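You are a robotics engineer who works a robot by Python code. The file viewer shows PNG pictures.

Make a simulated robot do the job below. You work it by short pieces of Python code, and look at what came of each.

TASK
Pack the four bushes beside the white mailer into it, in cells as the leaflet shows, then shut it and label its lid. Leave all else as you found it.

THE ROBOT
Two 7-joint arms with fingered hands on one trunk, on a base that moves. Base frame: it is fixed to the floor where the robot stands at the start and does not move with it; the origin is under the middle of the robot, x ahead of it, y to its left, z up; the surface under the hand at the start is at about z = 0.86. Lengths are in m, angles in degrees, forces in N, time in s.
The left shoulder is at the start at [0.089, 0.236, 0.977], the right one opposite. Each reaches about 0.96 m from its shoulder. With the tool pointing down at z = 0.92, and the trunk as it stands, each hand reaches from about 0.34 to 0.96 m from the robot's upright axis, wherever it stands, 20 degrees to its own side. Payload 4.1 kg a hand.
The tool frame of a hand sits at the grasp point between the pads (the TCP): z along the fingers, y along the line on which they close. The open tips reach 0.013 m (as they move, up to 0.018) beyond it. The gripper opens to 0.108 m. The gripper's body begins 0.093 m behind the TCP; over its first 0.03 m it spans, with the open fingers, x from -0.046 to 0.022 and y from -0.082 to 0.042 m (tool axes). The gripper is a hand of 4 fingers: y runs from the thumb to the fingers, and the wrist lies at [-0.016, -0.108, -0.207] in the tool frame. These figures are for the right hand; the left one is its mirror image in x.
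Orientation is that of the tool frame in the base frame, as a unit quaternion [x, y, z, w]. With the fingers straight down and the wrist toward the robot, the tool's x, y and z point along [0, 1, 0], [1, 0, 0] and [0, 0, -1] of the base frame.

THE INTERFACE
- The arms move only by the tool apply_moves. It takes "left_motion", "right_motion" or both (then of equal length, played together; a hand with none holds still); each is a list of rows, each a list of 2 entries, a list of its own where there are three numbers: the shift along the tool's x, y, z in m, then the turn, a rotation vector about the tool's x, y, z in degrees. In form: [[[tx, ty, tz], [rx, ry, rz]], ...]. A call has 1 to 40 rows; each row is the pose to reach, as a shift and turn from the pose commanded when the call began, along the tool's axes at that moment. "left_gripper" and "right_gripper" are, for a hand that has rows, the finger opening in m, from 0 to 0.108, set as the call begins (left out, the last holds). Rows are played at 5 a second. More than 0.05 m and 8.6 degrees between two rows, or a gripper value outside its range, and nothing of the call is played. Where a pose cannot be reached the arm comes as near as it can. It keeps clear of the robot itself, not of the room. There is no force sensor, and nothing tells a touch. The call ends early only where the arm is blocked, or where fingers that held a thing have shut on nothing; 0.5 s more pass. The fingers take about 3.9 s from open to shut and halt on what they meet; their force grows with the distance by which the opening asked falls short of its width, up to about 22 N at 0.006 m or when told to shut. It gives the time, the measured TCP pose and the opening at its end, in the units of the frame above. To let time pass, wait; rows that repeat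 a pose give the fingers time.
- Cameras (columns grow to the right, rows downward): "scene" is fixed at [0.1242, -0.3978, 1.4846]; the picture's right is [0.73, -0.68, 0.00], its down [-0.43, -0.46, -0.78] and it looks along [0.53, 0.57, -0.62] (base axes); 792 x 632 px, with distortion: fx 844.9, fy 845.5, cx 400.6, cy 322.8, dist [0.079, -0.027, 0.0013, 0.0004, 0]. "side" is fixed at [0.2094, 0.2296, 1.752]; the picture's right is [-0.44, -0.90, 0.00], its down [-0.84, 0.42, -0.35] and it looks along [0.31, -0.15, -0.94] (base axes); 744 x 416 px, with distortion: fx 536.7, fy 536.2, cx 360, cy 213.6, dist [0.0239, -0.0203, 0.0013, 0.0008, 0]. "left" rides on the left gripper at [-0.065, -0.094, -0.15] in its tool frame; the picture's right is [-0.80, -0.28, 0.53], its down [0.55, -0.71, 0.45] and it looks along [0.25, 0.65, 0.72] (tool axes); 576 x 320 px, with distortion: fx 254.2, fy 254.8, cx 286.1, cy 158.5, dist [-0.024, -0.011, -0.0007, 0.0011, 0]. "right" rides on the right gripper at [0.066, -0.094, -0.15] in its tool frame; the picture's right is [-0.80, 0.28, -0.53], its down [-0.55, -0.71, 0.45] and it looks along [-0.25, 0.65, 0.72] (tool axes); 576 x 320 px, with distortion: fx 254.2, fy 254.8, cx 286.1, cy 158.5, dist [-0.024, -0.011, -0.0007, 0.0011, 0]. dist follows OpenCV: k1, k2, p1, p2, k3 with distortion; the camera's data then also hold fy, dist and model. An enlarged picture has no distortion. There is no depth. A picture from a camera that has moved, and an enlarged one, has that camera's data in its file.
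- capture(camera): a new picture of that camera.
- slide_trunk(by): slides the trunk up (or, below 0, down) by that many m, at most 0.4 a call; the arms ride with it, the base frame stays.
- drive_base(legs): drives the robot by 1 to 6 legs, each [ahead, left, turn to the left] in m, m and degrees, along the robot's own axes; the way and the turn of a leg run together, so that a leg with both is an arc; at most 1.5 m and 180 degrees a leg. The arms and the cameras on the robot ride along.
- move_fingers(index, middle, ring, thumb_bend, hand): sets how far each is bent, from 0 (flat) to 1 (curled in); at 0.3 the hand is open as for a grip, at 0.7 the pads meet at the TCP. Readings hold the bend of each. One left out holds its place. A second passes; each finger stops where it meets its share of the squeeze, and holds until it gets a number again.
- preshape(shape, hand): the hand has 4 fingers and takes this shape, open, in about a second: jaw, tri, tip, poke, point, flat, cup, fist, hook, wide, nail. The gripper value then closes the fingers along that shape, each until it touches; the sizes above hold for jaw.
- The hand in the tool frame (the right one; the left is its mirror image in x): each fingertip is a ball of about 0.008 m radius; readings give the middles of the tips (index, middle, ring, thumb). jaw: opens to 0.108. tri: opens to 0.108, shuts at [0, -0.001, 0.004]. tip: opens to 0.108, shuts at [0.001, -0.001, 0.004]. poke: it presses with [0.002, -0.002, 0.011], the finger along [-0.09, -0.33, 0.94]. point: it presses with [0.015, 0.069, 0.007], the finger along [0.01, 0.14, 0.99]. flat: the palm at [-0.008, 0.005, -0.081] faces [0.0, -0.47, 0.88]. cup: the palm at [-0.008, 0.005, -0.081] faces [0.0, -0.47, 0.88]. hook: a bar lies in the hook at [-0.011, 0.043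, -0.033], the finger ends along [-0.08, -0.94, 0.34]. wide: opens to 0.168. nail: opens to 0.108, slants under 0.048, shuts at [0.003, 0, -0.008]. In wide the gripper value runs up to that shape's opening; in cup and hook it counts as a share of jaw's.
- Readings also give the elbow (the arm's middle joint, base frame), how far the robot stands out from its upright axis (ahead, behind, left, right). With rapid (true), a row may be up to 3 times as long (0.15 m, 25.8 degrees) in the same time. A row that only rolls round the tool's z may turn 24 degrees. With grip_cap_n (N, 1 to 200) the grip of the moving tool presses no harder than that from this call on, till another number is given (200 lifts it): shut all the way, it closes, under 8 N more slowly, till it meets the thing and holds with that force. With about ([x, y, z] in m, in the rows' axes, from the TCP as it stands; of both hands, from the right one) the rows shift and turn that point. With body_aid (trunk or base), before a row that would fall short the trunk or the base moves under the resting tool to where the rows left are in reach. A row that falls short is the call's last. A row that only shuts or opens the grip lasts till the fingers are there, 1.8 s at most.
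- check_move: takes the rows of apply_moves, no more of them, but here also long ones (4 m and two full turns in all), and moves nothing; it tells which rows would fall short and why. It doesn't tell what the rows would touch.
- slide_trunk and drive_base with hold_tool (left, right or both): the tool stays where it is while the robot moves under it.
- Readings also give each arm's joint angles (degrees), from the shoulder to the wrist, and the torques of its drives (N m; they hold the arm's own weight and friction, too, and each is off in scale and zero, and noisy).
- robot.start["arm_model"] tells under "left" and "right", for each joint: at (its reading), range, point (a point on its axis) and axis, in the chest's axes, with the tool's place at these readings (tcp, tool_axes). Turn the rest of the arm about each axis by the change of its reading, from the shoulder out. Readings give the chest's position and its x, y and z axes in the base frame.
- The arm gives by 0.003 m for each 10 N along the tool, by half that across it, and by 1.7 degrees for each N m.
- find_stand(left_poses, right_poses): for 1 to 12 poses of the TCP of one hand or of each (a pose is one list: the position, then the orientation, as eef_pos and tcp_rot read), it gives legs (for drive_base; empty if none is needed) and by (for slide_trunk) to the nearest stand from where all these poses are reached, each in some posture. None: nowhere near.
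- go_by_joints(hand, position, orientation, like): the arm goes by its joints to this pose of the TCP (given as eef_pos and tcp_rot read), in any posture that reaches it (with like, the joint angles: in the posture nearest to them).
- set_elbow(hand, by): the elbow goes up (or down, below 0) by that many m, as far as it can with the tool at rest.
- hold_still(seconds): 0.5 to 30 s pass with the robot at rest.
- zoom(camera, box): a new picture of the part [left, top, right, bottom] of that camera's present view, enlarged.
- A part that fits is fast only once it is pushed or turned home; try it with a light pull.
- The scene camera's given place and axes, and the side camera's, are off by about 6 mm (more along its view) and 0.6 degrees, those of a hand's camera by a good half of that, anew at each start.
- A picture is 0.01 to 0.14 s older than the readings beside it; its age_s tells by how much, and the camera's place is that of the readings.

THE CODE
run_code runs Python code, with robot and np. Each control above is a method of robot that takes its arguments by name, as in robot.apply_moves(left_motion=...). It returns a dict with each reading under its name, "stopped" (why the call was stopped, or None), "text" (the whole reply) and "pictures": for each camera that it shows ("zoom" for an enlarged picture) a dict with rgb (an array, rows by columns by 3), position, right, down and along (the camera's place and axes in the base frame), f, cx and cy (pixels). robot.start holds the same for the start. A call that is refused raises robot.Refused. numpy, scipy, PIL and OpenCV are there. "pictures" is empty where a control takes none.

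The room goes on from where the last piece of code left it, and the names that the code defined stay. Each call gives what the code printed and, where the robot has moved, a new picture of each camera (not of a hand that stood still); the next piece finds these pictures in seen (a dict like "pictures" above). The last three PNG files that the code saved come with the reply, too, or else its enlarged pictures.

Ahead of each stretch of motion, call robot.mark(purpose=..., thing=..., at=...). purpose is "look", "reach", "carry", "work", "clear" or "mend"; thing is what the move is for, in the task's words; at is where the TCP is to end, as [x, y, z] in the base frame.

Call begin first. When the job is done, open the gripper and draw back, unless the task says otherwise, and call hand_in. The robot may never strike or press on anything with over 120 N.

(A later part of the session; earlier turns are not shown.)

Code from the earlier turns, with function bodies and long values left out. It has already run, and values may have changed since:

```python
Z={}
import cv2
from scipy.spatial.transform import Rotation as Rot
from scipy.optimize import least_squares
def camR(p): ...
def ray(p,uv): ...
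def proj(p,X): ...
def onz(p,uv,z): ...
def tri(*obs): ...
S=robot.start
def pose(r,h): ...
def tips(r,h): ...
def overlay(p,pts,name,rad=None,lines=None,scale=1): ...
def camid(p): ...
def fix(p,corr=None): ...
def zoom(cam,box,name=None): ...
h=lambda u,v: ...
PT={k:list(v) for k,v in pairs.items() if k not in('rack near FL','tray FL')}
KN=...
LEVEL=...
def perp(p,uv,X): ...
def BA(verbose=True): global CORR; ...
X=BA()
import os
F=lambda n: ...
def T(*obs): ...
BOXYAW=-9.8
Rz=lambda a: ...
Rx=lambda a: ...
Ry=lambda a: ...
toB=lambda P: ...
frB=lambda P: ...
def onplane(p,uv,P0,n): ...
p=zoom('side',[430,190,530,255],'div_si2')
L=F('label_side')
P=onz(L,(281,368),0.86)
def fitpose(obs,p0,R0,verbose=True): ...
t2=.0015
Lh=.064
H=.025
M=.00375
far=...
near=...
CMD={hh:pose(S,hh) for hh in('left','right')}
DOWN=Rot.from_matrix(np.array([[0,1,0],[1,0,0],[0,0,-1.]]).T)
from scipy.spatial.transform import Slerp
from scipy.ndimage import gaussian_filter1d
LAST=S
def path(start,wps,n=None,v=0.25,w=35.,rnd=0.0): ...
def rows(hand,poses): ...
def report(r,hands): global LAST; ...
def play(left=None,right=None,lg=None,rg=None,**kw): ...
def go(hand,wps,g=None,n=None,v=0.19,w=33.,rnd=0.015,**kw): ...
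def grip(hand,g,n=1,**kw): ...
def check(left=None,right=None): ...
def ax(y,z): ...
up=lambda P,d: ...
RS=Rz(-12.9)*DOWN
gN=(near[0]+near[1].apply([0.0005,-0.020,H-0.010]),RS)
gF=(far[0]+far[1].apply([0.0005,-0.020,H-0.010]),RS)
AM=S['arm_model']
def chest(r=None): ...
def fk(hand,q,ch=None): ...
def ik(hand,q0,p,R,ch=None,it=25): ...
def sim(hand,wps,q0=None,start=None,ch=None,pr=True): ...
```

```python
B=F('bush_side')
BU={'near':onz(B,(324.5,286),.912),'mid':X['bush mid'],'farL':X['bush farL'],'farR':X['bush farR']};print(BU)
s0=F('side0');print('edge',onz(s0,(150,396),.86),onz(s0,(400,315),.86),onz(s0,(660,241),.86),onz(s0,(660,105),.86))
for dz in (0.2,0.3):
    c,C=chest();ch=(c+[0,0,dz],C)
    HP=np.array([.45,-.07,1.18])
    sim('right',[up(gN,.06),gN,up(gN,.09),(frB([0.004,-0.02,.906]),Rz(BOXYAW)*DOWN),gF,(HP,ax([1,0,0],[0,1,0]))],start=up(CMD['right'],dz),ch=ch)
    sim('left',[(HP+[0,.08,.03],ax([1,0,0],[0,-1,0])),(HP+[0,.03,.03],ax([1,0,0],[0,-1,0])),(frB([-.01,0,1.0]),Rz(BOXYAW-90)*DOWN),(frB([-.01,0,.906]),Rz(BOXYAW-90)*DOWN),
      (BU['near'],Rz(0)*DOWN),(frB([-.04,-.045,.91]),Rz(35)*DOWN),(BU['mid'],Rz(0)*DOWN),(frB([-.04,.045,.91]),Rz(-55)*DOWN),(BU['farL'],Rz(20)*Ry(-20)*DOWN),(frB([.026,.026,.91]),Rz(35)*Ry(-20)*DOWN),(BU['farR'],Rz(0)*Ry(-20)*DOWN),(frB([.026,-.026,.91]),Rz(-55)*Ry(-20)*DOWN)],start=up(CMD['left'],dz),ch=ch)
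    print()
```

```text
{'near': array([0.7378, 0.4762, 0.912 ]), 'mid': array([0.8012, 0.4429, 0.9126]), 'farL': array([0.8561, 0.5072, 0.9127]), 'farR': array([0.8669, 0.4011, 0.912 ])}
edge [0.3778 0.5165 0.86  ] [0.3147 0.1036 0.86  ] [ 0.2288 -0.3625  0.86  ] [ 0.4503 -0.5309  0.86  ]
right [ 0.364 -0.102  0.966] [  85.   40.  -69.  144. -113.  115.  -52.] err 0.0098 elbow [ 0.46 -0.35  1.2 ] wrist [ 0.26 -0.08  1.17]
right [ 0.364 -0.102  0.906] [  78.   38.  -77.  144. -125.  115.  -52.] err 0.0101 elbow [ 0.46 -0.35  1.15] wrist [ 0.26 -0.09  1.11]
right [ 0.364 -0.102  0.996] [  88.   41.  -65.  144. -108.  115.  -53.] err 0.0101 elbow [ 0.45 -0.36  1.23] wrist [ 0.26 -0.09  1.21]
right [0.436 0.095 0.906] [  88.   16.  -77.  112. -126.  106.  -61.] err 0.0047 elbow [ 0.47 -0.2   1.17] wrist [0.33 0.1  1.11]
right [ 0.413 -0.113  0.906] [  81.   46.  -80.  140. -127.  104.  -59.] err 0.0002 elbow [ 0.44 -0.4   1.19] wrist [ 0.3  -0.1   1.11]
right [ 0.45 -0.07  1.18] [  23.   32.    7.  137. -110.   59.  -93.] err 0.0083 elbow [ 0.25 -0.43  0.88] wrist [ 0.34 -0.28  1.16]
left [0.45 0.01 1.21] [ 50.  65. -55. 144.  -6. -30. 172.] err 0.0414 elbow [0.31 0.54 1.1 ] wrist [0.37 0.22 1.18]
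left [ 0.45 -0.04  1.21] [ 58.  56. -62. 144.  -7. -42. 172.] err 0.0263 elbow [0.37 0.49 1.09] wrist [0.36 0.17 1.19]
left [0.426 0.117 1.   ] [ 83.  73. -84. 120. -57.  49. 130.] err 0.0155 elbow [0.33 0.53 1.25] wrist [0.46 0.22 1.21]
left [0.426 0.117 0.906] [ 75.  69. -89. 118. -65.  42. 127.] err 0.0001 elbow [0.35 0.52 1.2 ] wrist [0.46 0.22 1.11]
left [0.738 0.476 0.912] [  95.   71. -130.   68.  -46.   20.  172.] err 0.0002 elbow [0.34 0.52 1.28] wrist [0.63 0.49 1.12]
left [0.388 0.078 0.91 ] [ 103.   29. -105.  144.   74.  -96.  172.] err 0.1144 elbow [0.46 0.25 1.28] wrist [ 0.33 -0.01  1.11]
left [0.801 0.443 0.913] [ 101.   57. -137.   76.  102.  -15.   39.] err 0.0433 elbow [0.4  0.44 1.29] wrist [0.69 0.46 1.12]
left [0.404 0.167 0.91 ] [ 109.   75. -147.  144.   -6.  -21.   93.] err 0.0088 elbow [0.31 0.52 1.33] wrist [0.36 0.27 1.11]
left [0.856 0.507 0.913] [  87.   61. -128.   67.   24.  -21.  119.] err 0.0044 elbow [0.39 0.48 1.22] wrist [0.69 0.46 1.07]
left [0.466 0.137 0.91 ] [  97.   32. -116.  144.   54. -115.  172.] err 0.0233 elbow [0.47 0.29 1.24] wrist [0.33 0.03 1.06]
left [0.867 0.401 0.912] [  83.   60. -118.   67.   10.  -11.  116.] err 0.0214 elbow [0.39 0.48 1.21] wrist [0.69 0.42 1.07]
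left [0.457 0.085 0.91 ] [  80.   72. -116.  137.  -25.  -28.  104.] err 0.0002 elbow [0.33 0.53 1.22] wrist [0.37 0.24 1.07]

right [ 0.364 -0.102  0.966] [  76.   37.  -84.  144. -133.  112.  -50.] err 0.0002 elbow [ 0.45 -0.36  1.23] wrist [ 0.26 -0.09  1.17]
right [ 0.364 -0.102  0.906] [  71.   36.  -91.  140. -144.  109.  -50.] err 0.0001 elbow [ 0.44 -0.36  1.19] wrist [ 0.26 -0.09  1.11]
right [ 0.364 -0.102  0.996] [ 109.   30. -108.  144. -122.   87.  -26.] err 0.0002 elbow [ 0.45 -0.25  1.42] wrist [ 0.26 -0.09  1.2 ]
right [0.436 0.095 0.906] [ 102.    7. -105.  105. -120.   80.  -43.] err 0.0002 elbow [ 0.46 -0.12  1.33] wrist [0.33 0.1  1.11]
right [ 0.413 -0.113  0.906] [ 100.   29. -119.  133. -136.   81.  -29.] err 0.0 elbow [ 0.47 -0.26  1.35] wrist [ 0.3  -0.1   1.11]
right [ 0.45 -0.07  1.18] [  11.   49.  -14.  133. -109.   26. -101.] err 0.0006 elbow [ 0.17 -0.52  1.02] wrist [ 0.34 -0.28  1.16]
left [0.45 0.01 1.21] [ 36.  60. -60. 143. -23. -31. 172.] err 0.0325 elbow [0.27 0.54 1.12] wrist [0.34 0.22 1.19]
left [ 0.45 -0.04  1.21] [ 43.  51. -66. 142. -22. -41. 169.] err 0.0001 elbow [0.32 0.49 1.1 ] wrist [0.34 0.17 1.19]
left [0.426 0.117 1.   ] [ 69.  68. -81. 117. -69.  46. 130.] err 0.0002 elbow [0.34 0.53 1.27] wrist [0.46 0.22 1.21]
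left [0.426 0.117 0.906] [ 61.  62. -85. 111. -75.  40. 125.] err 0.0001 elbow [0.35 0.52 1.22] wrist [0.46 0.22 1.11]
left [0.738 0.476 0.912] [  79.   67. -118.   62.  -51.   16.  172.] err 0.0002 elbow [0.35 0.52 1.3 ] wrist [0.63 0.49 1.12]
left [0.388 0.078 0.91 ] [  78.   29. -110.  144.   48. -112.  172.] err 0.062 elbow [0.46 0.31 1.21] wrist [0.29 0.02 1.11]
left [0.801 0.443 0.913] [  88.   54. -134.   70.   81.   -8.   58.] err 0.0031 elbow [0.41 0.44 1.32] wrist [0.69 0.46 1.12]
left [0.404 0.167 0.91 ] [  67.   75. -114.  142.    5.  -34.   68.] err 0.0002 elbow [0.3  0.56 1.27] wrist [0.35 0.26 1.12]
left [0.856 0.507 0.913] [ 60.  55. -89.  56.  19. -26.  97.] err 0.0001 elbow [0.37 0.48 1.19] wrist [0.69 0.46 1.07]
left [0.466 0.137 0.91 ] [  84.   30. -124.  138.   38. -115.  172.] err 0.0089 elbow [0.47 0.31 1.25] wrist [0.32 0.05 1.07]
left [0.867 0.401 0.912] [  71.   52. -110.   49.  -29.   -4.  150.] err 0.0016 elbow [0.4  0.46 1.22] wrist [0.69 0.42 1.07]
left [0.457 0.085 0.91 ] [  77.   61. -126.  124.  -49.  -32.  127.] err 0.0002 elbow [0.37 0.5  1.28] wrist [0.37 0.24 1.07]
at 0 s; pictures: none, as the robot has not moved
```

```python
def ikn(hand,q0,p,R,ch,it=60):
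    q=np.array(q0,float);rg=np.array(AM[hand]['range']);Rm=R.as_matrix();mid=rg.mean(1);hw=(rg[:,1]-rg[:,0])/2
    for k in range(it):
        tp,tR,P,A=fk(hand,q,ch)
        e=np.r_[p-tp,0.3*cv2.Rodrigues(Rm@tR.T)[0].ravel()]
        J=np.vstack([np.cross(A,tp-P).T,0.3*A.T])
        dq=np.degrees(J.T@np.linalg.solve(J@J.T+1e-4*np.eye(6),e))
        nv=np.linalg.svd(J)[2][-1]
        g=-((q-mid)/hw)**7/hw*1500
        if k<it-6: dq+=nv*np.clip(nv@g,-4,4)
        dq*=min(1,12/max(abs(dq).max(),1e-9))
        q=np.clip(q+dq,rg[:,0],rg[:,1])
    return q,np.linalg.norm(e),np.min(np.minimum(q-rg[:,0],rg[:,1]-q)),P[3]
HP=np.array([.42,-.07,1.10])
KR=[gN,up(gN,.09),(frB([0.004,-0.02,.906]),Rz(BOXYAW)*DOWN),(HP,ax([1,0,0],[0,1,0])),(np.array([.445,-.41,.935]),ax([0,0,1],[1,0,-.3])),(np.array([.445,-.41,.935]),ax([0,0,-1],[1,0,0]))]
KL=[(HP+[0,.03,.03],ax([1,0,0],[0,-1,0])),(frB([-.01,0,1.0]),Rz(BOXYAW-90)*DOWN),(frB([-.01,0,.906]),Rz(BOXYAW-90)*DOWN),(frB([-.04,.045,1.0]),Rz(-55)*DOWN),(frB([.026,-.026,.91]),Rz(-55)*Ry(-20)*DOWN),(BU['mid'],DOWN),(BU['farL'],Rz(10)*Ry(-15)*DOWN),(BU['farR'],Ry(-15)*DOWN)]
for st in [(0,0,0,0),(-.10,0.03,-10,.12),(-.10,0.03,-10,.22)]:
    ch=(np.array([st[0],st[1],0])+Rz(st[2]).apply([.005,0,.966+st[3]]),Rz(st[2]).as_matrix())
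    print(st)
    for hh,K in(('right',KR),('left',KL)):
        for p,R in K:
            q,e,m,el=ikn(hh,S[hh+'_joint angles'],p,R,ch);print(' ',hh,p.round(2),q.round(0),round(e,3),'margin',round(m),'elbow',el.round(2))
```

```text
(0, 0, 0, 0)
  right [ 0.36 -0.1   0.91] [129.  57. -89. 140. -87.  84. -60.] 0.0 margin 4 elbow [ 0.33 -0.38  1.26]
  right [ 0.36 -0.1   1.  ] [136.  64. -85. 131. -76.  89. -75.] 0.0 margin 13 elbow [ 0.28 -0.42  1.28]
  right [0.44 0.1  0.91] [131.  29. -91. 107. -87.  81. -66.] 0.0 margin 34 elbow [ 0.38 -0.2   1.25]
  right [ 0.42 -0.07  1.1 ] [  45.   66.   -2.  139. -106.   45.  -58.] 0.0 margin 5 elbow [ 0.29 -0.56  0.91]
  right [ 0.44 -0.41  0.94] [ -60.  147.   -4.  144. -164.  115.    9.] 0.407 margin 0 elbow [ 0.27 -0.49  1.17]
  right [ 0.44 -0.41  0.94] [  75.  115.  -54.  144. -106.   57. -172.] 0.651 margin 0 elbow [ 0.07 -0.59  1.12]
  left [ 0.42 -0.04  1.13] [ 58.  19. -19. 144.  34. -91. 133.] 0.101 margin 0 elbow [0.43 0.29 0.81]
  left [0.43 0.12 1.  ] [ 78.  65. -28. 126. 130. -82. -10.] 0.0 margin 18 elbow [0.36 0.5  1.04]
  left [0.43 0.12 0.91] [ 66.  64. -30. 135. 119. -77. -12.] 0.0 margin 9 elbow [0.35 0.52 0.98]
  left [0.4  0.17 1.  ] [ 72.  80. -19. 143. 114. -79.  34.] 0.0 margin 1 elbow [0.28 0.56 1.05]
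  left [0.46 0.09 0.91] [ 46.  56. -20. 144.  69. -75.  39.] 0.075 margin 0 elbow [0.33 0.51 0.86]
  left [0.8  0.44 0.91] [ 73.  62. -45.  71.  69. -76.  23.] 0.0 margin 39 elbow [0.37 0.49 0.99]
  left [0.86 0.51 0.91] [ 66.  57. -34.  64.  50. -64.  25.] 0.0 margin 51 elbow [0.38 0.48 0.95]
  left [0.87 0.4  0.91] [ 67.  53. -37.  71.  52. -64.  26.] 0.0 margin 51 elbow [0.4  0.46 0.95]
(-0.1, 0.03, -10, 0.12)
  right [ 0.36 -0.1   0.91] [ 108.   46.  -93.  126. -113.   78.  -70.] 0.0 margin 18 elbow [ 0.26 -0.39  1.26]
  right [ 0.36 -0.1   1.  ] [ 116.   52.  -89.  123. -100.   79.  -79.] 0.0 margin 21 elbow [ 0.22 -0.4   1.32]
  right [0.44 0.1  0.91] [ 114.   18.  -92.   94. -105.   75.  -76.] 0.0 margin 40 elbow [ 0.31 -0.2   1.25]
  right [ 0.42 -0.07  1.1 ] [  40.   48.  -24.  116.  -94.   30. -103.] 0.0 margin 28 elbow [ 0.13 -0.5   0.92]
  right [ 0.44 -0.41  0.94] [  -3.   41.    9.  117. -154.    3. -161.] 0.0 margin 10 elbow [-0.1  -0.47  0.8 ]
  right [ 0.44 -0.41  0.94] [  22.   78.  -17.  123. -128.   56.   41.] 0.0 margin 21 elbow [-0.03 -0.6   1.02]
  left [ 0.42 -0.04  1.13] [ 36.  32. -26. 144.  20. -63. 126.] 0.025 margin 0 elbow [0.29 0.37 0.84]
  left [0.43 0.12 1.  ] [ 60.  69. -31. 125. 114. -78. -19.] 0.0 margin 19 elbow [0.31 0.51 1.09]
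  left [0.43 0.12 0.91] [ 49.  65. -33. 128. 103. -74. -22.] 0.0 margin 16 elbow [0.3  0.51 1.02]
  left [0.4  0.17 1.  ] [ 45.  77. -18. 144.  89. -76.  31.] 0.002 margin 0 elbow [0.25 0.56 1.08]
  left [0.46 0.09 0.91] [ 28.  57. -27. 142.  50. -62.  28.] 0.0 margin 2 elbow [0.24 0.52 0.92]
  left [0.8  0.44 0.91] [ 63.  55. -36.  52.  59. -67.  14.] 0.0 margin 48 elbow [0.36 0.44 1.05]
  left [0.86 0.51 0.91] [ 63.  52. -32.  39.  48. -47.  17.] 0.0 margin 37 elbow [0.37 0.42 1.04]
  left [0.87 0.4  0.91] [ 62.  49. -34.  48.  48. -50.  18.] 0.0 margin 46 elbow [0.37 0.41 1.02]
(-0.1, 0.03, -10, 0.22)
  right [ 0.36 -0.1   0.91] [  98.   39.  -98.  125. -127.   79.  -62.] 0.0 margin 19 elbow [ 0.29 -0.37  1.29]
  right [ 0.36 -0.1   1.  ] [ 107.   45.  -94.  126. -114.   78.  -69.] 0.0 margin 18 elbow [ 0.26 -0.39  1.36]
  right [0.44 0.1  0.91] [ 105.   12.  -96.   92. -116.   73.  -70.] 0.0 margin 35 elbow [ 0.33 -0.19  1.28]
  right [ 0.42 -0.07  1.1 ] [  28.   42.  -27.  113.  -87.   26. -126.] 0.0 margin 31 elbow [ 0.09 -0.48  0.95]
  right [ 0.44 -0.41  0.94] [  -6.   38.    1.  106. -155.  -13. -166.] 0.0 margin 6 elbow [-0.12 -0.45  0.88]
  right [ 0.44 -0.41  0.94] [  10.   63.  -12.  120. -139.   54.   31.] 0.0 margin 24 elbow [-0.05 -0.56  1.01]
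  left [ 0.42 -0.04  1.13] [ 22.  35. -36. 142.   7. -45. 127.] 0.0 margin 2 elbow [0.22 0.41 0.9 ]
  left [0.43 0.12 1.  ] [ 48.  65. -33. 128. 102. -74. -22.] 0.0 margin 16 elbow [0.3  0.51 1.12]
  left [0.43 0.12 0.91] [ 38.  59. -36. 126.  91. -71. -27.] 0.0 margin 18 elbow [0.28 0.51 1.06]
  left [0.4  0.17 1.  ] [ 29.  69. -21. 144.  71. -75.  28.] 0.02 margin 0 elbow [0.22 0.56 1.09]
  left [0.46 0.09 0.91] [ 20.  54. -35. 136.  38. -51.  24.] 0.0 margin 8 elbow [0.2  0.52 0.98]
  left [0.8  0.44 0.91] [ 56.  51. -34.  49.  56. -58.  13.] 0.0 margin 47 elbow [0.35 0.43 1.1 ]
  left [0.86 0.51 0.91] [ 60.  47. -37.  30.  51. -36.  15.] 0.0 margin 28 elbow [0.37 0.4  1.1 ]
  left [0.87 0.4  0.91] [ 57.  44. -35.  42.  47. -40.  17.] 0.0 margin 40 elbow [0.37 0.39 1.08]
at 0 s; pictures: none, as the robot has not moved
```

```python
KL[-2]=(BU['farL'],Rz(5)*Ry(-20)*DOWN);KL[-1]=(BU['farR'],Ry(-20)*DOWN)
for st in [(-.135,0.20,-12,.15)]:
    ch=(np.array([st[0],st[1],0])+Rz(st[2]).apply([.005,0,.966+st[3]]),Rz(st[2]).as_matrix())
    print(st)
    for hh,K in(('right',KR),('left',KL)):
        for p,R in K:
            q,e,m,el=ikn(hh,S[hh+'_joint angles'],p,R,ch);print(' ',hh,p.round(2),q.round(0),round(e,3),'margin',round(m),'elbow',el.round(2))
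```

```text
(-0.135, 0.2, -12, 0.15)
  right [ 0.36 -0.1   0.91] [  79.   69.  -73.  122. -121.   74. -103.] 0.0 margin 22 elbow [ 0.1  -0.38  1.18]
  right [ 0.36 -0.1   1.  ] [  90.   73.  -72.  120. -109.   76. -108.] 0.0 margin 24 elbow [ 0.08 -0.38  1.23]
  right [0.44 0.1  0.91] [  99.   38.  -89.  104. -117.   73.  -88.] 0.0 margin 40 elbow [ 0.25 -0.2   1.23]
  right [ 0.42 -0.07  1.1 ] [  30.   36.   -0.   97.  -73.   58. -139.] 0.0 margin 33 elbow [ 0.06 -0.3   0.87]
  right [ 0.44 -0.41  0.94] [   9.   64.  -10.   84. -139.  -26. -155.] 0.0 margin 17 elbow [-0.11 -0.4   0.95]
  right [ 0.44 -0.41  0.94] [ 24.  82. -28.  93. -97.  32.   2.] 0.0 margin 51 elbow [-0.09 -0.43  1.08]
  left [ 0.42 -0.04  1.13] [ 41.   8. -36. 124.   3. -61. 119.] 0.0 margin 20 elbow [0.26 0.36 0.84]
  left [0.43 0.12 1.  ] [ 71.  48. -47. 114.  98. -73.  -9.] 0.0 margin 30 elbow [0.37 0.53 1.1 ]
  left [0.43 0.12 0.91] [ 61.  45. -49. 115.  88. -71. -12.] 0.0 margin 29 elbow [0.35 0.54 1.03]
  left [0.4  0.17 1.  ] [ 68.  58. -51. 136.  68. -76.  49.] 0.0 margin 8 elbow [0.34 0.59 1.11]
  left [0.46 0.09 0.91] [ 45.  40. -49. 126.  31. -64.  40.] 0.0 margin 18 elbow [0.31 0.54 0.93]
  left [0.8  0.44 0.91] [ 66.  45. -44.  54.  51. -66.  30.] 0.0 margin 49 elbow [0.36 0.53 1.06]
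  left [0.86 0.51 0.91] [ 58.  45. -36.  51.  32. -45.  37.] 0.0 margin 49 elbow [0.35 0.54 1.02]
  left [0.87 0.4  0.91] [ 63.  38. -42.  48.  30. -45.  40.] 0.0 margin 46 elbow [0.36 0.49 1.03]
at 0 s; pictures: none, as the robot has not moved
```

```python
def sync(r):
    global LAST
    LAST=r
    for hh in('left','right'): CMD[hh]=pose(r,hh)
robot.mark(purpose='reach',thing='first divider strip',at=gN[0].tolist())
r=robot.slide_trunk(by=0.18);print(r['stopped'])
r=robot.drive_base(legs=[[-0.155,0.185,-12]]);print(r['text']);sync(r)
```

```text
None
clock: 5.2
left_eef_pos: [0.4976, 0.4426, 1.195]
left_tcp_rot: [0.777, 0.629, -0.002, -0.002]
left_gripper_width: 0.1079
left_shape: jaw
left_bend: [0.3, 0.3, 0.3, 0.3]
left_fingertips: [[-0.0083, 0.0604, 0.0041], [0.0096, 0.0625, 0.0038], [0.0273, 0.0619, -0.0006], [0.0068, -0.06, 0.0014]]
left_joint angles: [58.4, 77.4, -13.2, 121.9, 81.1, -103.2, 50.7]
left_joint torques: [14.35, 10.68, 8.93, -2.11, -1.34, 0.35, 0.17]
left_elbow: [0.2563, 0.7019, 1.1825]
right_eef_pos: [0.4487, -0.064, 1.2188]
right_tcp_rot: [0.777, 0.629, -0.002, 0.0]
right_gripper_width: 0.1078
right_shape: jaw
right_bend: [0.3, 0.3, 0.3, 0.3]
right_fingertips: [[0.0091, 0.0606, 0.0042], [-0.0106, 0.0615, 0.0032], [-0.0277, 0.0625, -0.0004], [-0.0071, -0.061, 0.0018]]
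right_joint angles: [95.4, 56.7, -48.0, 91.7, -104.9, 99.8, -128.2]
right_joint torques: [20.48, 6.39, 8.32, -1.7, 0.26, -0.66, 0.13]
right_elbow: [0.166, -0.3041, 1.2861]
trunk travel left (down, up): [-0.654, 0.286]
robot x, y, heading: [-0.133, 0.1989, -11.9]
stands out: [0.705, 0.289, 0.655, 0.513]
chest position: [-0.1267, 0.1992, 1.1469]
chest axes: [[0.978, -0.2083, -0.0044], [0.2083, 0.9781, -0.0006], [0.0044, -0.0003, 1.0]]
at 5 s; pictures: scene, right, left, side
```

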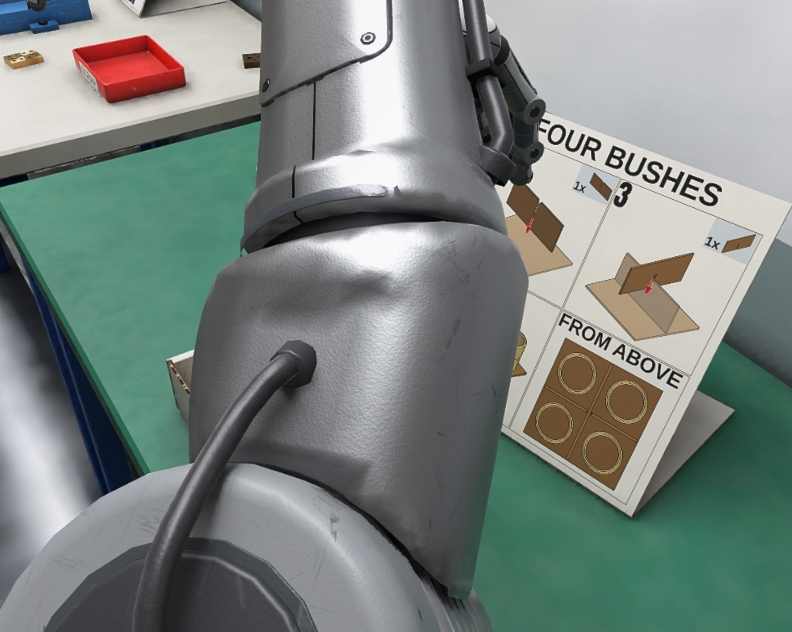

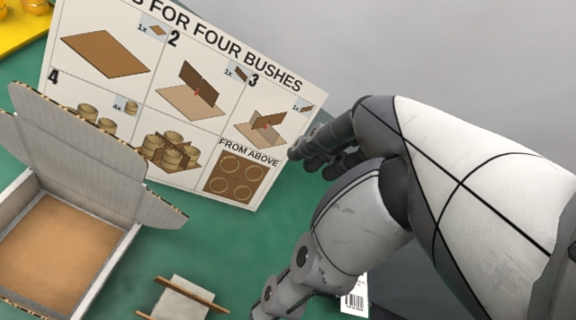

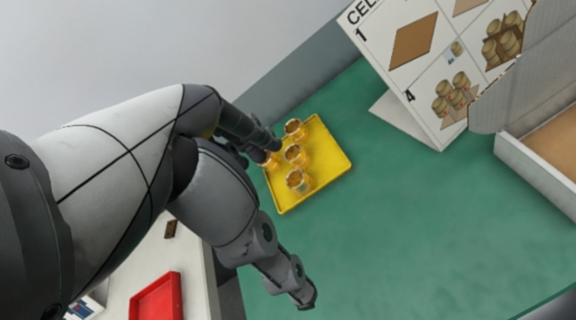

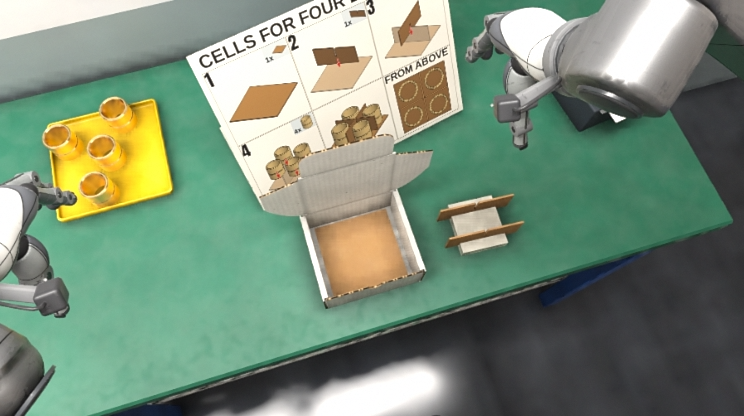

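```python
def zoom(cam,box,name=None):
    r=robot.zoom(camera=cam,box=[int(b) for b in box]); p=r['pictures']['zoom']; p['cam']=cam
    if name: Z[name]=p
    return p
def strip_lines(P):
    p,R=P;o=[(Lh,-H),(Lh,H),(M,H),(.00175,H-.004),(.00175,0),(-.00175,0),(-.00175,H-.004),(-M,H),(-Lh,H),(-Lh,-H),(Lh,-H)]
    return [p+R.apply([(s*t2,a,b) for a,b in o]) for s in(1,-1)]
def box_lines():
    return [frB([(-.0735,.084,.932),(.0735,.084,.932),(.0735,-.084,.932),(-.0735,-.084,.932),(-.0735,.084,.932)]),frB([(-.063,.0656,.867),(.068,.0656,.867),(.068,-.0652,.867),(-.063,-.0652,.867),(-.063,.0656,.867)])]
def view(cam,box,name,out=None,pts=None,rad=None,lines=None,scale=1):
    p=zoom(cam,box,name);overlay(fix(p),pts,out or name,rad,lines,scale);return p
view('right',[0,160,250,320],'R1a',lines=strip_lines(near)+strip_lines(far)+box_lines(),scale=2)
view('side',[450,20,580,155],'S1a',pts=tips(LAST,'right'),rad=.008,scale=2)
view('left',[240,90,380,220],'L1a',lines=[[b+[.025*np.cos(a),.025*np.sin(a),-.001] for a in np.linspace(0,2*np.pi,25)] for b in BU.values()],scale=2)
R1=LAST
```

```text
at 5 s; pictures: R1a.png, S1a.png, L1a.png
```

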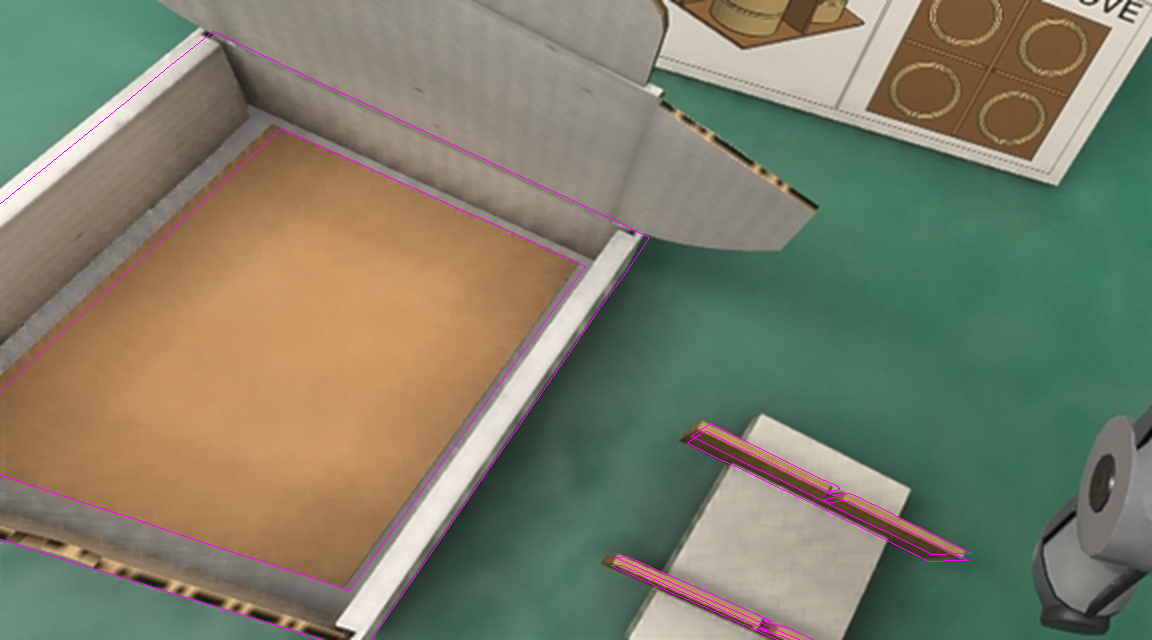

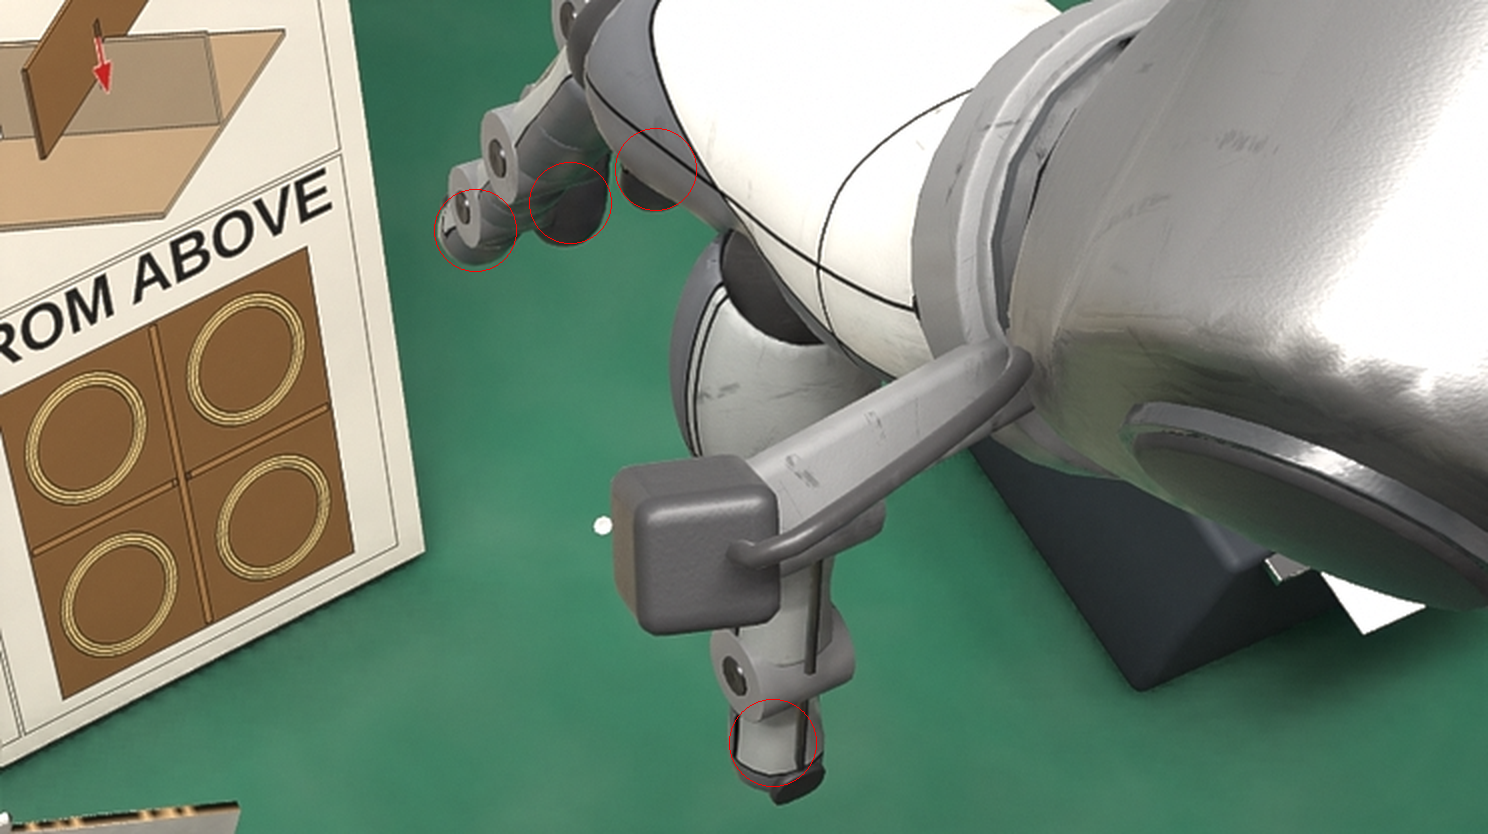

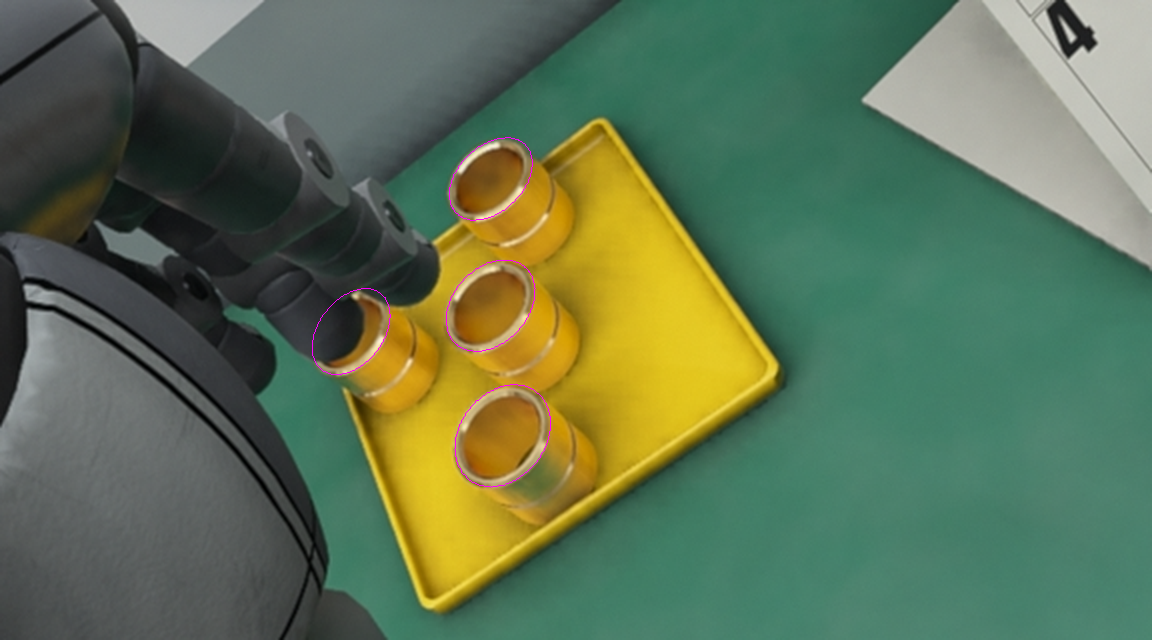

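```python
PT['ab BR'].append(('R1a',h(1032,160)));PT['ab BL'].append(('R1a',h(867,112)));PT['ab TR'].append(('R1a',h(1111,26)));PT['leaf BR'].append(('R1a',h(1058,185)))
PT['pad BL']=[('bx_si',h(440,309)),('box_sc',(437,212)),('R1a',h(275,124))]
PT['wing R tip'].append(('R1a',h(817,208)))
PT['far div R top'].append(('R1a',h(966,554)));PT['far div L top'].append(('R1a',h(700,424)));PT['near div L top'].append(('R1a',h(614,558)))
PT['leaf foot'].append(('L1a',h(862,100)));PT['bush mid'].append(('L1a',h(490,305)));PT['bush farR'].append(('L1a',h(490,180)))
PT['bush near']=[('bush_side',(324.5,286)),('L1a',h(502,435))];LEVEL[2].append('bush near')
tr=tips(R1,'right')
KN+=[(tr[0],'S1a',h(477,228)),(tr[1],'S1a',h(568,207)),(tr[2],'S1a',h(658,171)),(tr[3],'S1a',h(776,745))]
X=BA(False)
for k in ['far div L top','far div R top','near div L top','near div R top','far div L bot','pad BL','box FL top','bush near','bush mid','bush farL','bush farR']: print(k,X[k])
view('right',[310,260,400,320],'R1lab',scale=2)
r=robot.preshape(shape='tri',hand='right');LAST=r;print(r['right_fingertips'],r['right_bend'],r['right_gripper_width'])
view('side',[450,20,580,155],'S1b',pts=tips(LAST,'right'),rad=.008,scale=1)
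```

```text
cost 71.41993946068062
scene [ 0.0034  0.0009 -0.0049] [0.5477 0.2155 0.2449]
side [-0.0061 -0.0004 -0.0063] [ 0.0551 -0.3374 -0.0766]
left [ 0.0047  0.0083 -0.0039] [-0.4454  0.0252  0.0249]
right [-0.003  -0.0035  0.0013] [-0.0935 -0.5373  0.1423]
far div L top [ 0.4316 -0.0305  0.9154]
far div R top [ 0.4025 -0.1562  0.9159]
near div L top [ 0.3828 -0.0187  0.9152]
near div R top [ 0.3537 -0.1449  0.9152]
far div L bot [ 0.4302 -0.0304  0.8652]
pad BL [0.5143 0.1686 0.8659]
box FL top [0.3784 0.2101 0.9315]
bush near [0.7374 0.4747 0.9136]
bush mid [0.801  0.4414 0.9135]
bush farL [0.856  0.5056 0.9137]
bush farR [0.8662 0.3999 0.9133]
[[0.0095, 0.0609, 0.0041], [-0.0106, 0.0615, 0.0032], [-0.0273, -0.0081, -0.0537], [-0.0071, -0.061, 0.0018]] [0.3, 0.3, 0.92, 0.31] 0.1055
at 6 s; pictures: scene, side, R1lab.png, S1b.png
```

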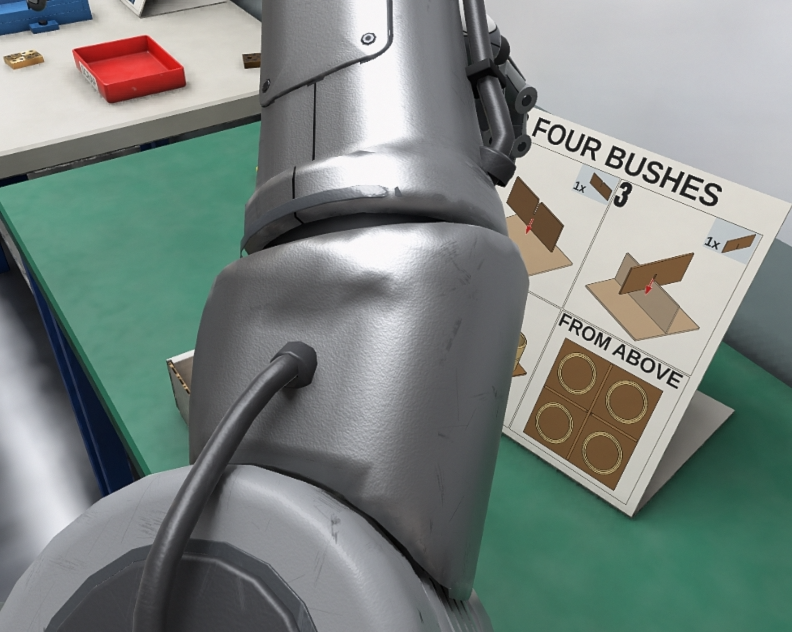

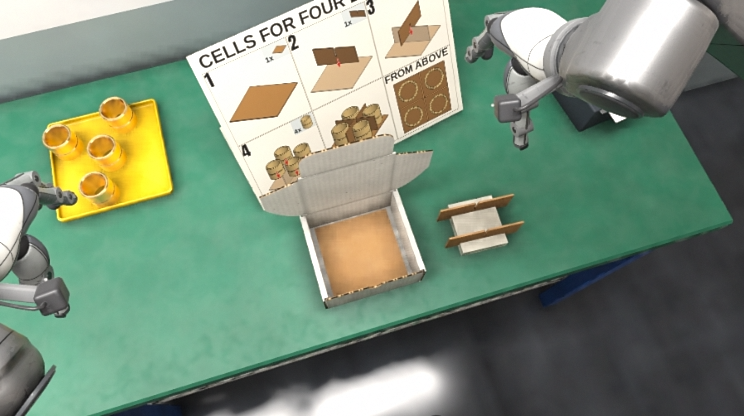

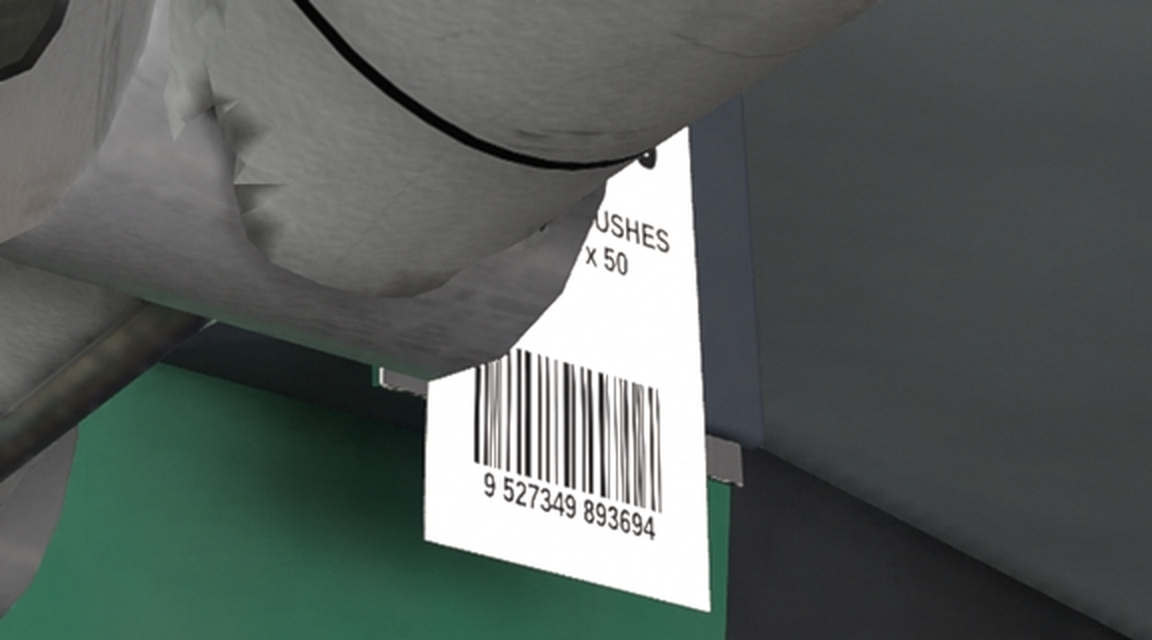

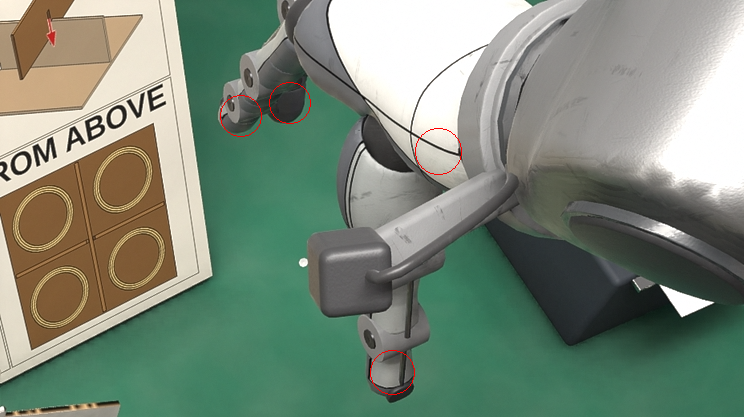

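```python
print('label',T(('label_side',(412,335)),('R1lab',h(424,540))),T(('label_side',(543,277)),('R1lab',h(711,611))))
gN=(near[0]+near[1].apply([0.001,-0.020,H-0.011]),RS)
robot.mark(purpose='reach',thing='first divider strip',at=gN[0].tolist())
r=go('right',[up(gN,.08),gN],g=0.022,n=19)
print(r['right_fingertips'],r['right_elbow'])
view('right',[150,120,400,320],'a',lines=strip_lines(near)+strip_lines(far),pts=tips(r,'right'),rad=.008,scale=2)
```

```text
label (array([ 0.4339, -0.3761,  0.9378]), array([0.0004, 0.0004])) (array([ 0.4317, -0.4513,  0.9394]), array([0.0001, 0.0001]))
t 10.9 right [ 0.3635 -0.102   0.9047] err mm [-1.4 -0.1 -0.4] deg [ 0.14 -0.18 -0.01] w 0.0214 q [62.8, 65.8, -56.9, 123.6, -127.7, 80.9, -107.6]
[[0.0093, 0.0176, 0.0038], [-0.01, 0.0183, 0.0044], [-0.0269, -0.0076, -0.0603], [-0.0007, -0.0188, 0.003]] [0.0912, -0.3827, 1.1356]
at 11 s; pictures: scene, right, side, a.png
```

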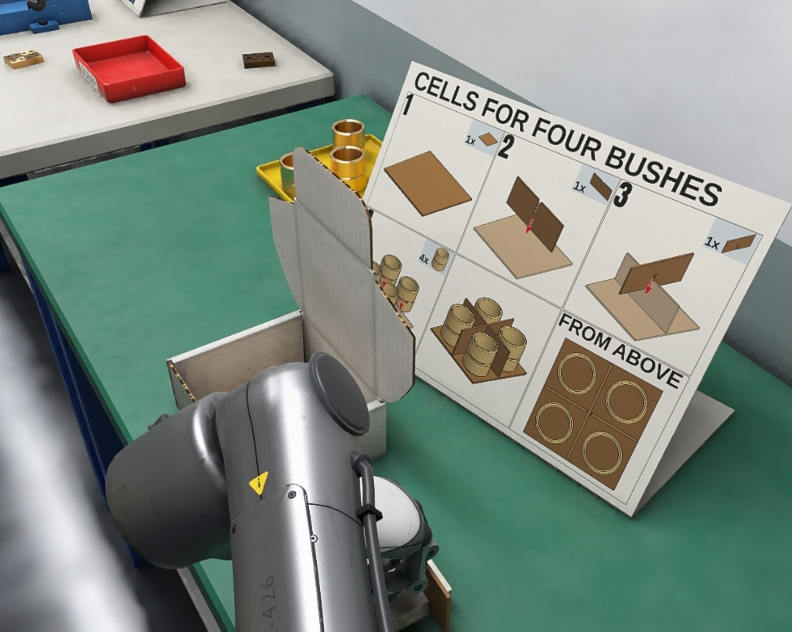

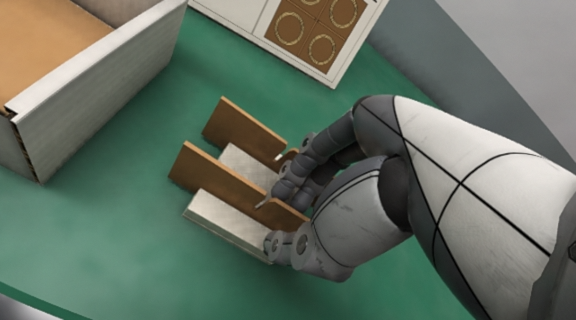

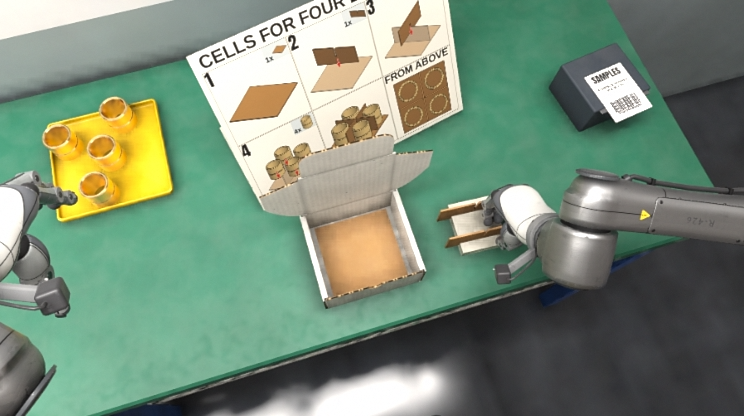

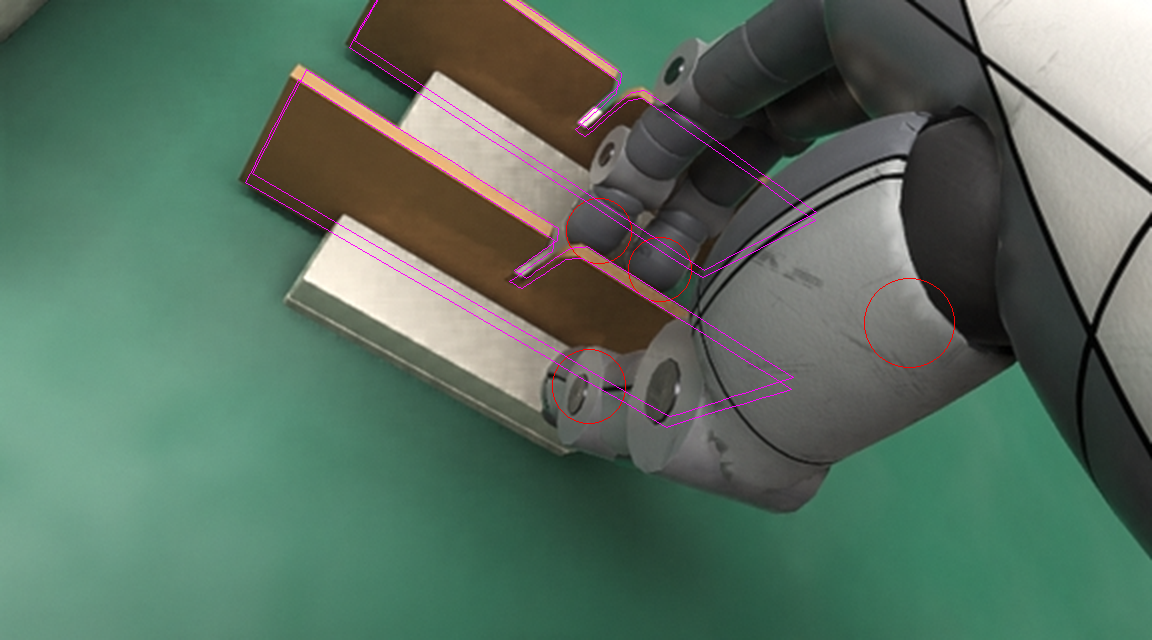

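```python
Z['R2a']=Z['a']
PT['nL top f']=[('div_si2',h(358,636)),('R2a',h(291,75)),('div_sc',(148,155))]
PT['nL bot f']=[('div_si2',h(299,746)),('R2a',h(240,180)),('div_sc',(161,295))]
PT['n mouthL f']=[('div_sc2',h(155,477)),('R2a',h(547,238)),('div_si2',h(808,531))]
PT['n slot bot']=[('div_sc2',h(180,724)),('R2a',h(505,278))]
PT['f mouthL b']=[('div_sc2',h(851,150)),('R2a',h(618,71)),('div_si2',h(681,159))]
PT['far div L bot'].append(('R2a',h(345,45)));PT['rack mid BL'].append(('R2a',h(436,72)))
tr=tips(LAST,'right');KN+=[(tr[0],'R2a',h(598,226)),(tr[1],'R2a',h(661,266))]
X=BA(False)
for k in ['nL top f','nL bot f','n mouthL f','n slot bot']: print(k,near[1].inv().apply(X[k]-near[0]))
robot.mark(purpose='reach',thing='first divider strip',at=gN[0].tolist())
r=grip('right',0.0,n=2,grip_cap_n=12)
print(r['right_fingertips'])
view('right',[150,120,400,320],'a',lines=strip_lines(near)+strip_lines(far),scale=2)
```

```text
cost 77.4721209588026
scene [ 0.003   0.001  -0.0042] [0.5299 0.1781 0.1971]
side [-0.0063 -0.0004 -0.0061] [ 0.0489 -0.3289 -0.1511]
left [ 0.0046  0.0082 -0.0036] [-0.4918  0.0459 -0.0062]
right [-0.0027 -0.0028  0.0015] [-0.1376 -0.5027 -0.0048]
nL top f [-0.0014  0.065   0.0246]
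nL bot f [-0.0016  0.0649 -0.0252]
n mouthL f [-0.0016  0.0044  0.0242]
n slot bot [-0.0017  0.0025 -0.0007]
t 12.4 right [ 0.3636 -0.102   0.9045] err mm [-1.3 -0.1 -0.6] deg [ 0.14 -0.18 -0.17] w 0.0004 q [62.8, 65.8, -56.9, 123.6, -127.7, 80.9, -107.6]
[[0.0102, 0.0065, 0.0041], [-0.0102, 0.0069, 0.0046], [-0.0267, -0.007, -0.0625], [0.0016, -0.0068, 0.0028]]
at 12 s; pictures: scene, right, side, a.png
```

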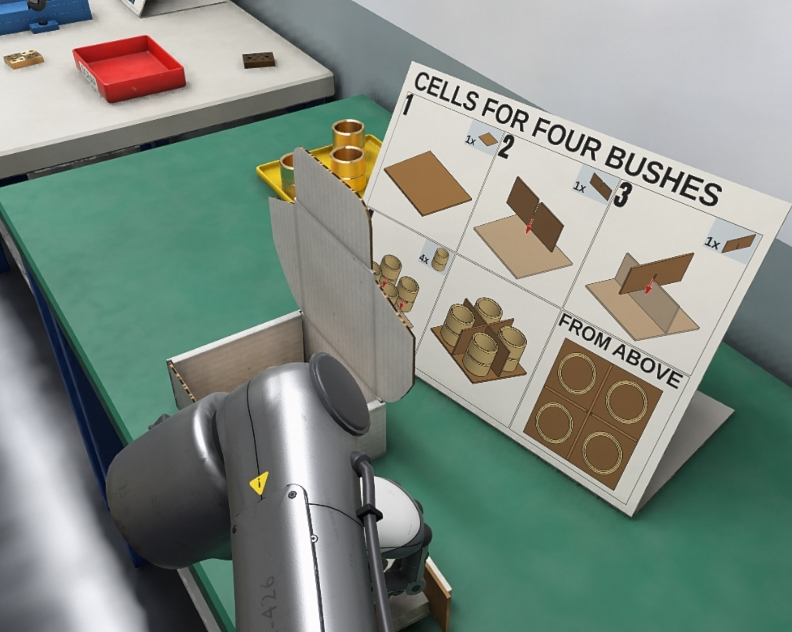

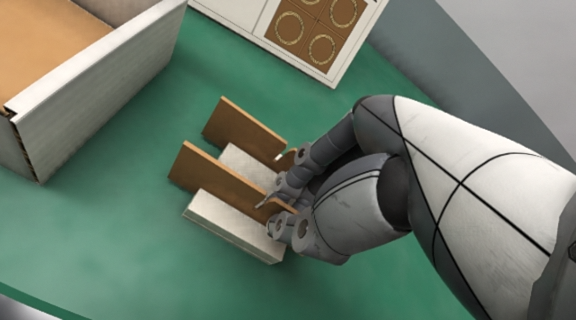

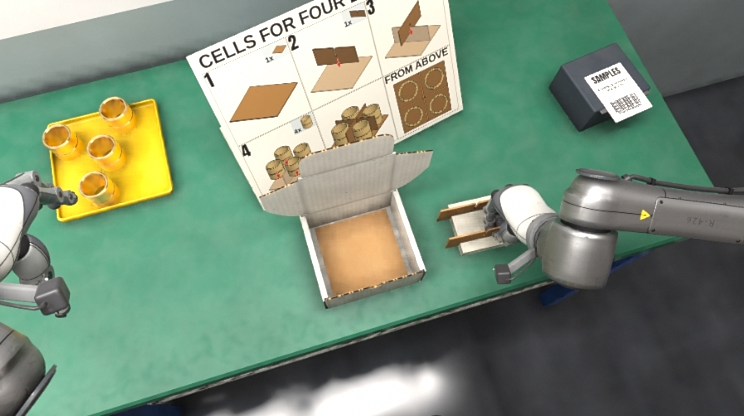

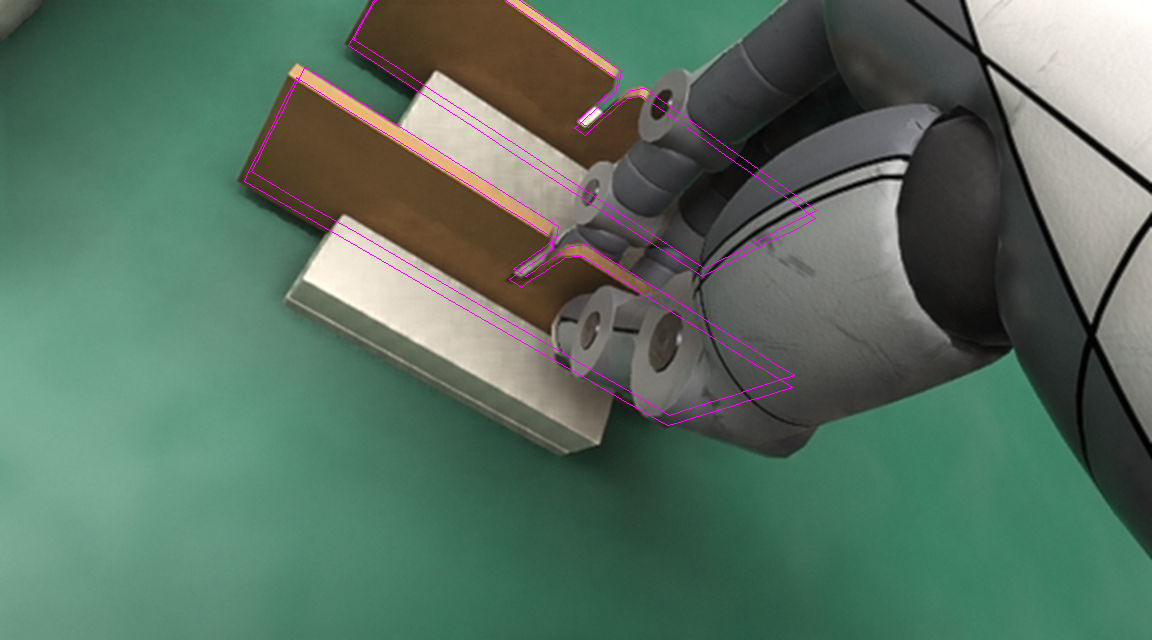

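```python
CMD['right']=(CMD['right'][0]+[-.001,0,-.0004],CMD['right'][1])
RB=Rz(BOXYAW)*DOWN
pA=(frB([0.004,-0.020,.905]),RB)
robot.mark(purpose='carry',thing='first divider strip, slot up, into the mailer',at=pA[0].tolist())
r=go('right',[up(CMD['right'],.10),up(pA,.10),up(pA,.025)],rnd=.015,v=.17)
def rel(A,Bp): return A[1].inv().apply(Bp[0]-A[0]),A[1].inv()*Bp[1]
def comp(A,Bp): return A[0]+A[1].apply(Bp[0]),A[1]*Bp[1]
def inv(A): return -A[1].inv().apply(A[0]),A[1].inv()
inh=rel((np.array([.3636,-.102,.9045]),RS),near)
sA=comp(pose(r,'right'),inh)
view('right',[140,120,340,280],'R3a',lines=strip_lines(sA)+box_lines(),scale=2)
view('side',[310,195,420,265],'S3a',lines=strip_lines(sA)+box_lines(),scale=2)
```

```text
t 16.1 right [0.4348 0.096  0.9325] err mm [-1.2  0.9  2.5] deg [ 0.09  0.07 -0.02] w 0.0001 q [78.2, 35.1, -63.3, 106.8, -130.2, 92.2, -100.0]
at 16 s; pictures: scene, right, side, R3a.png, S3a.png
```

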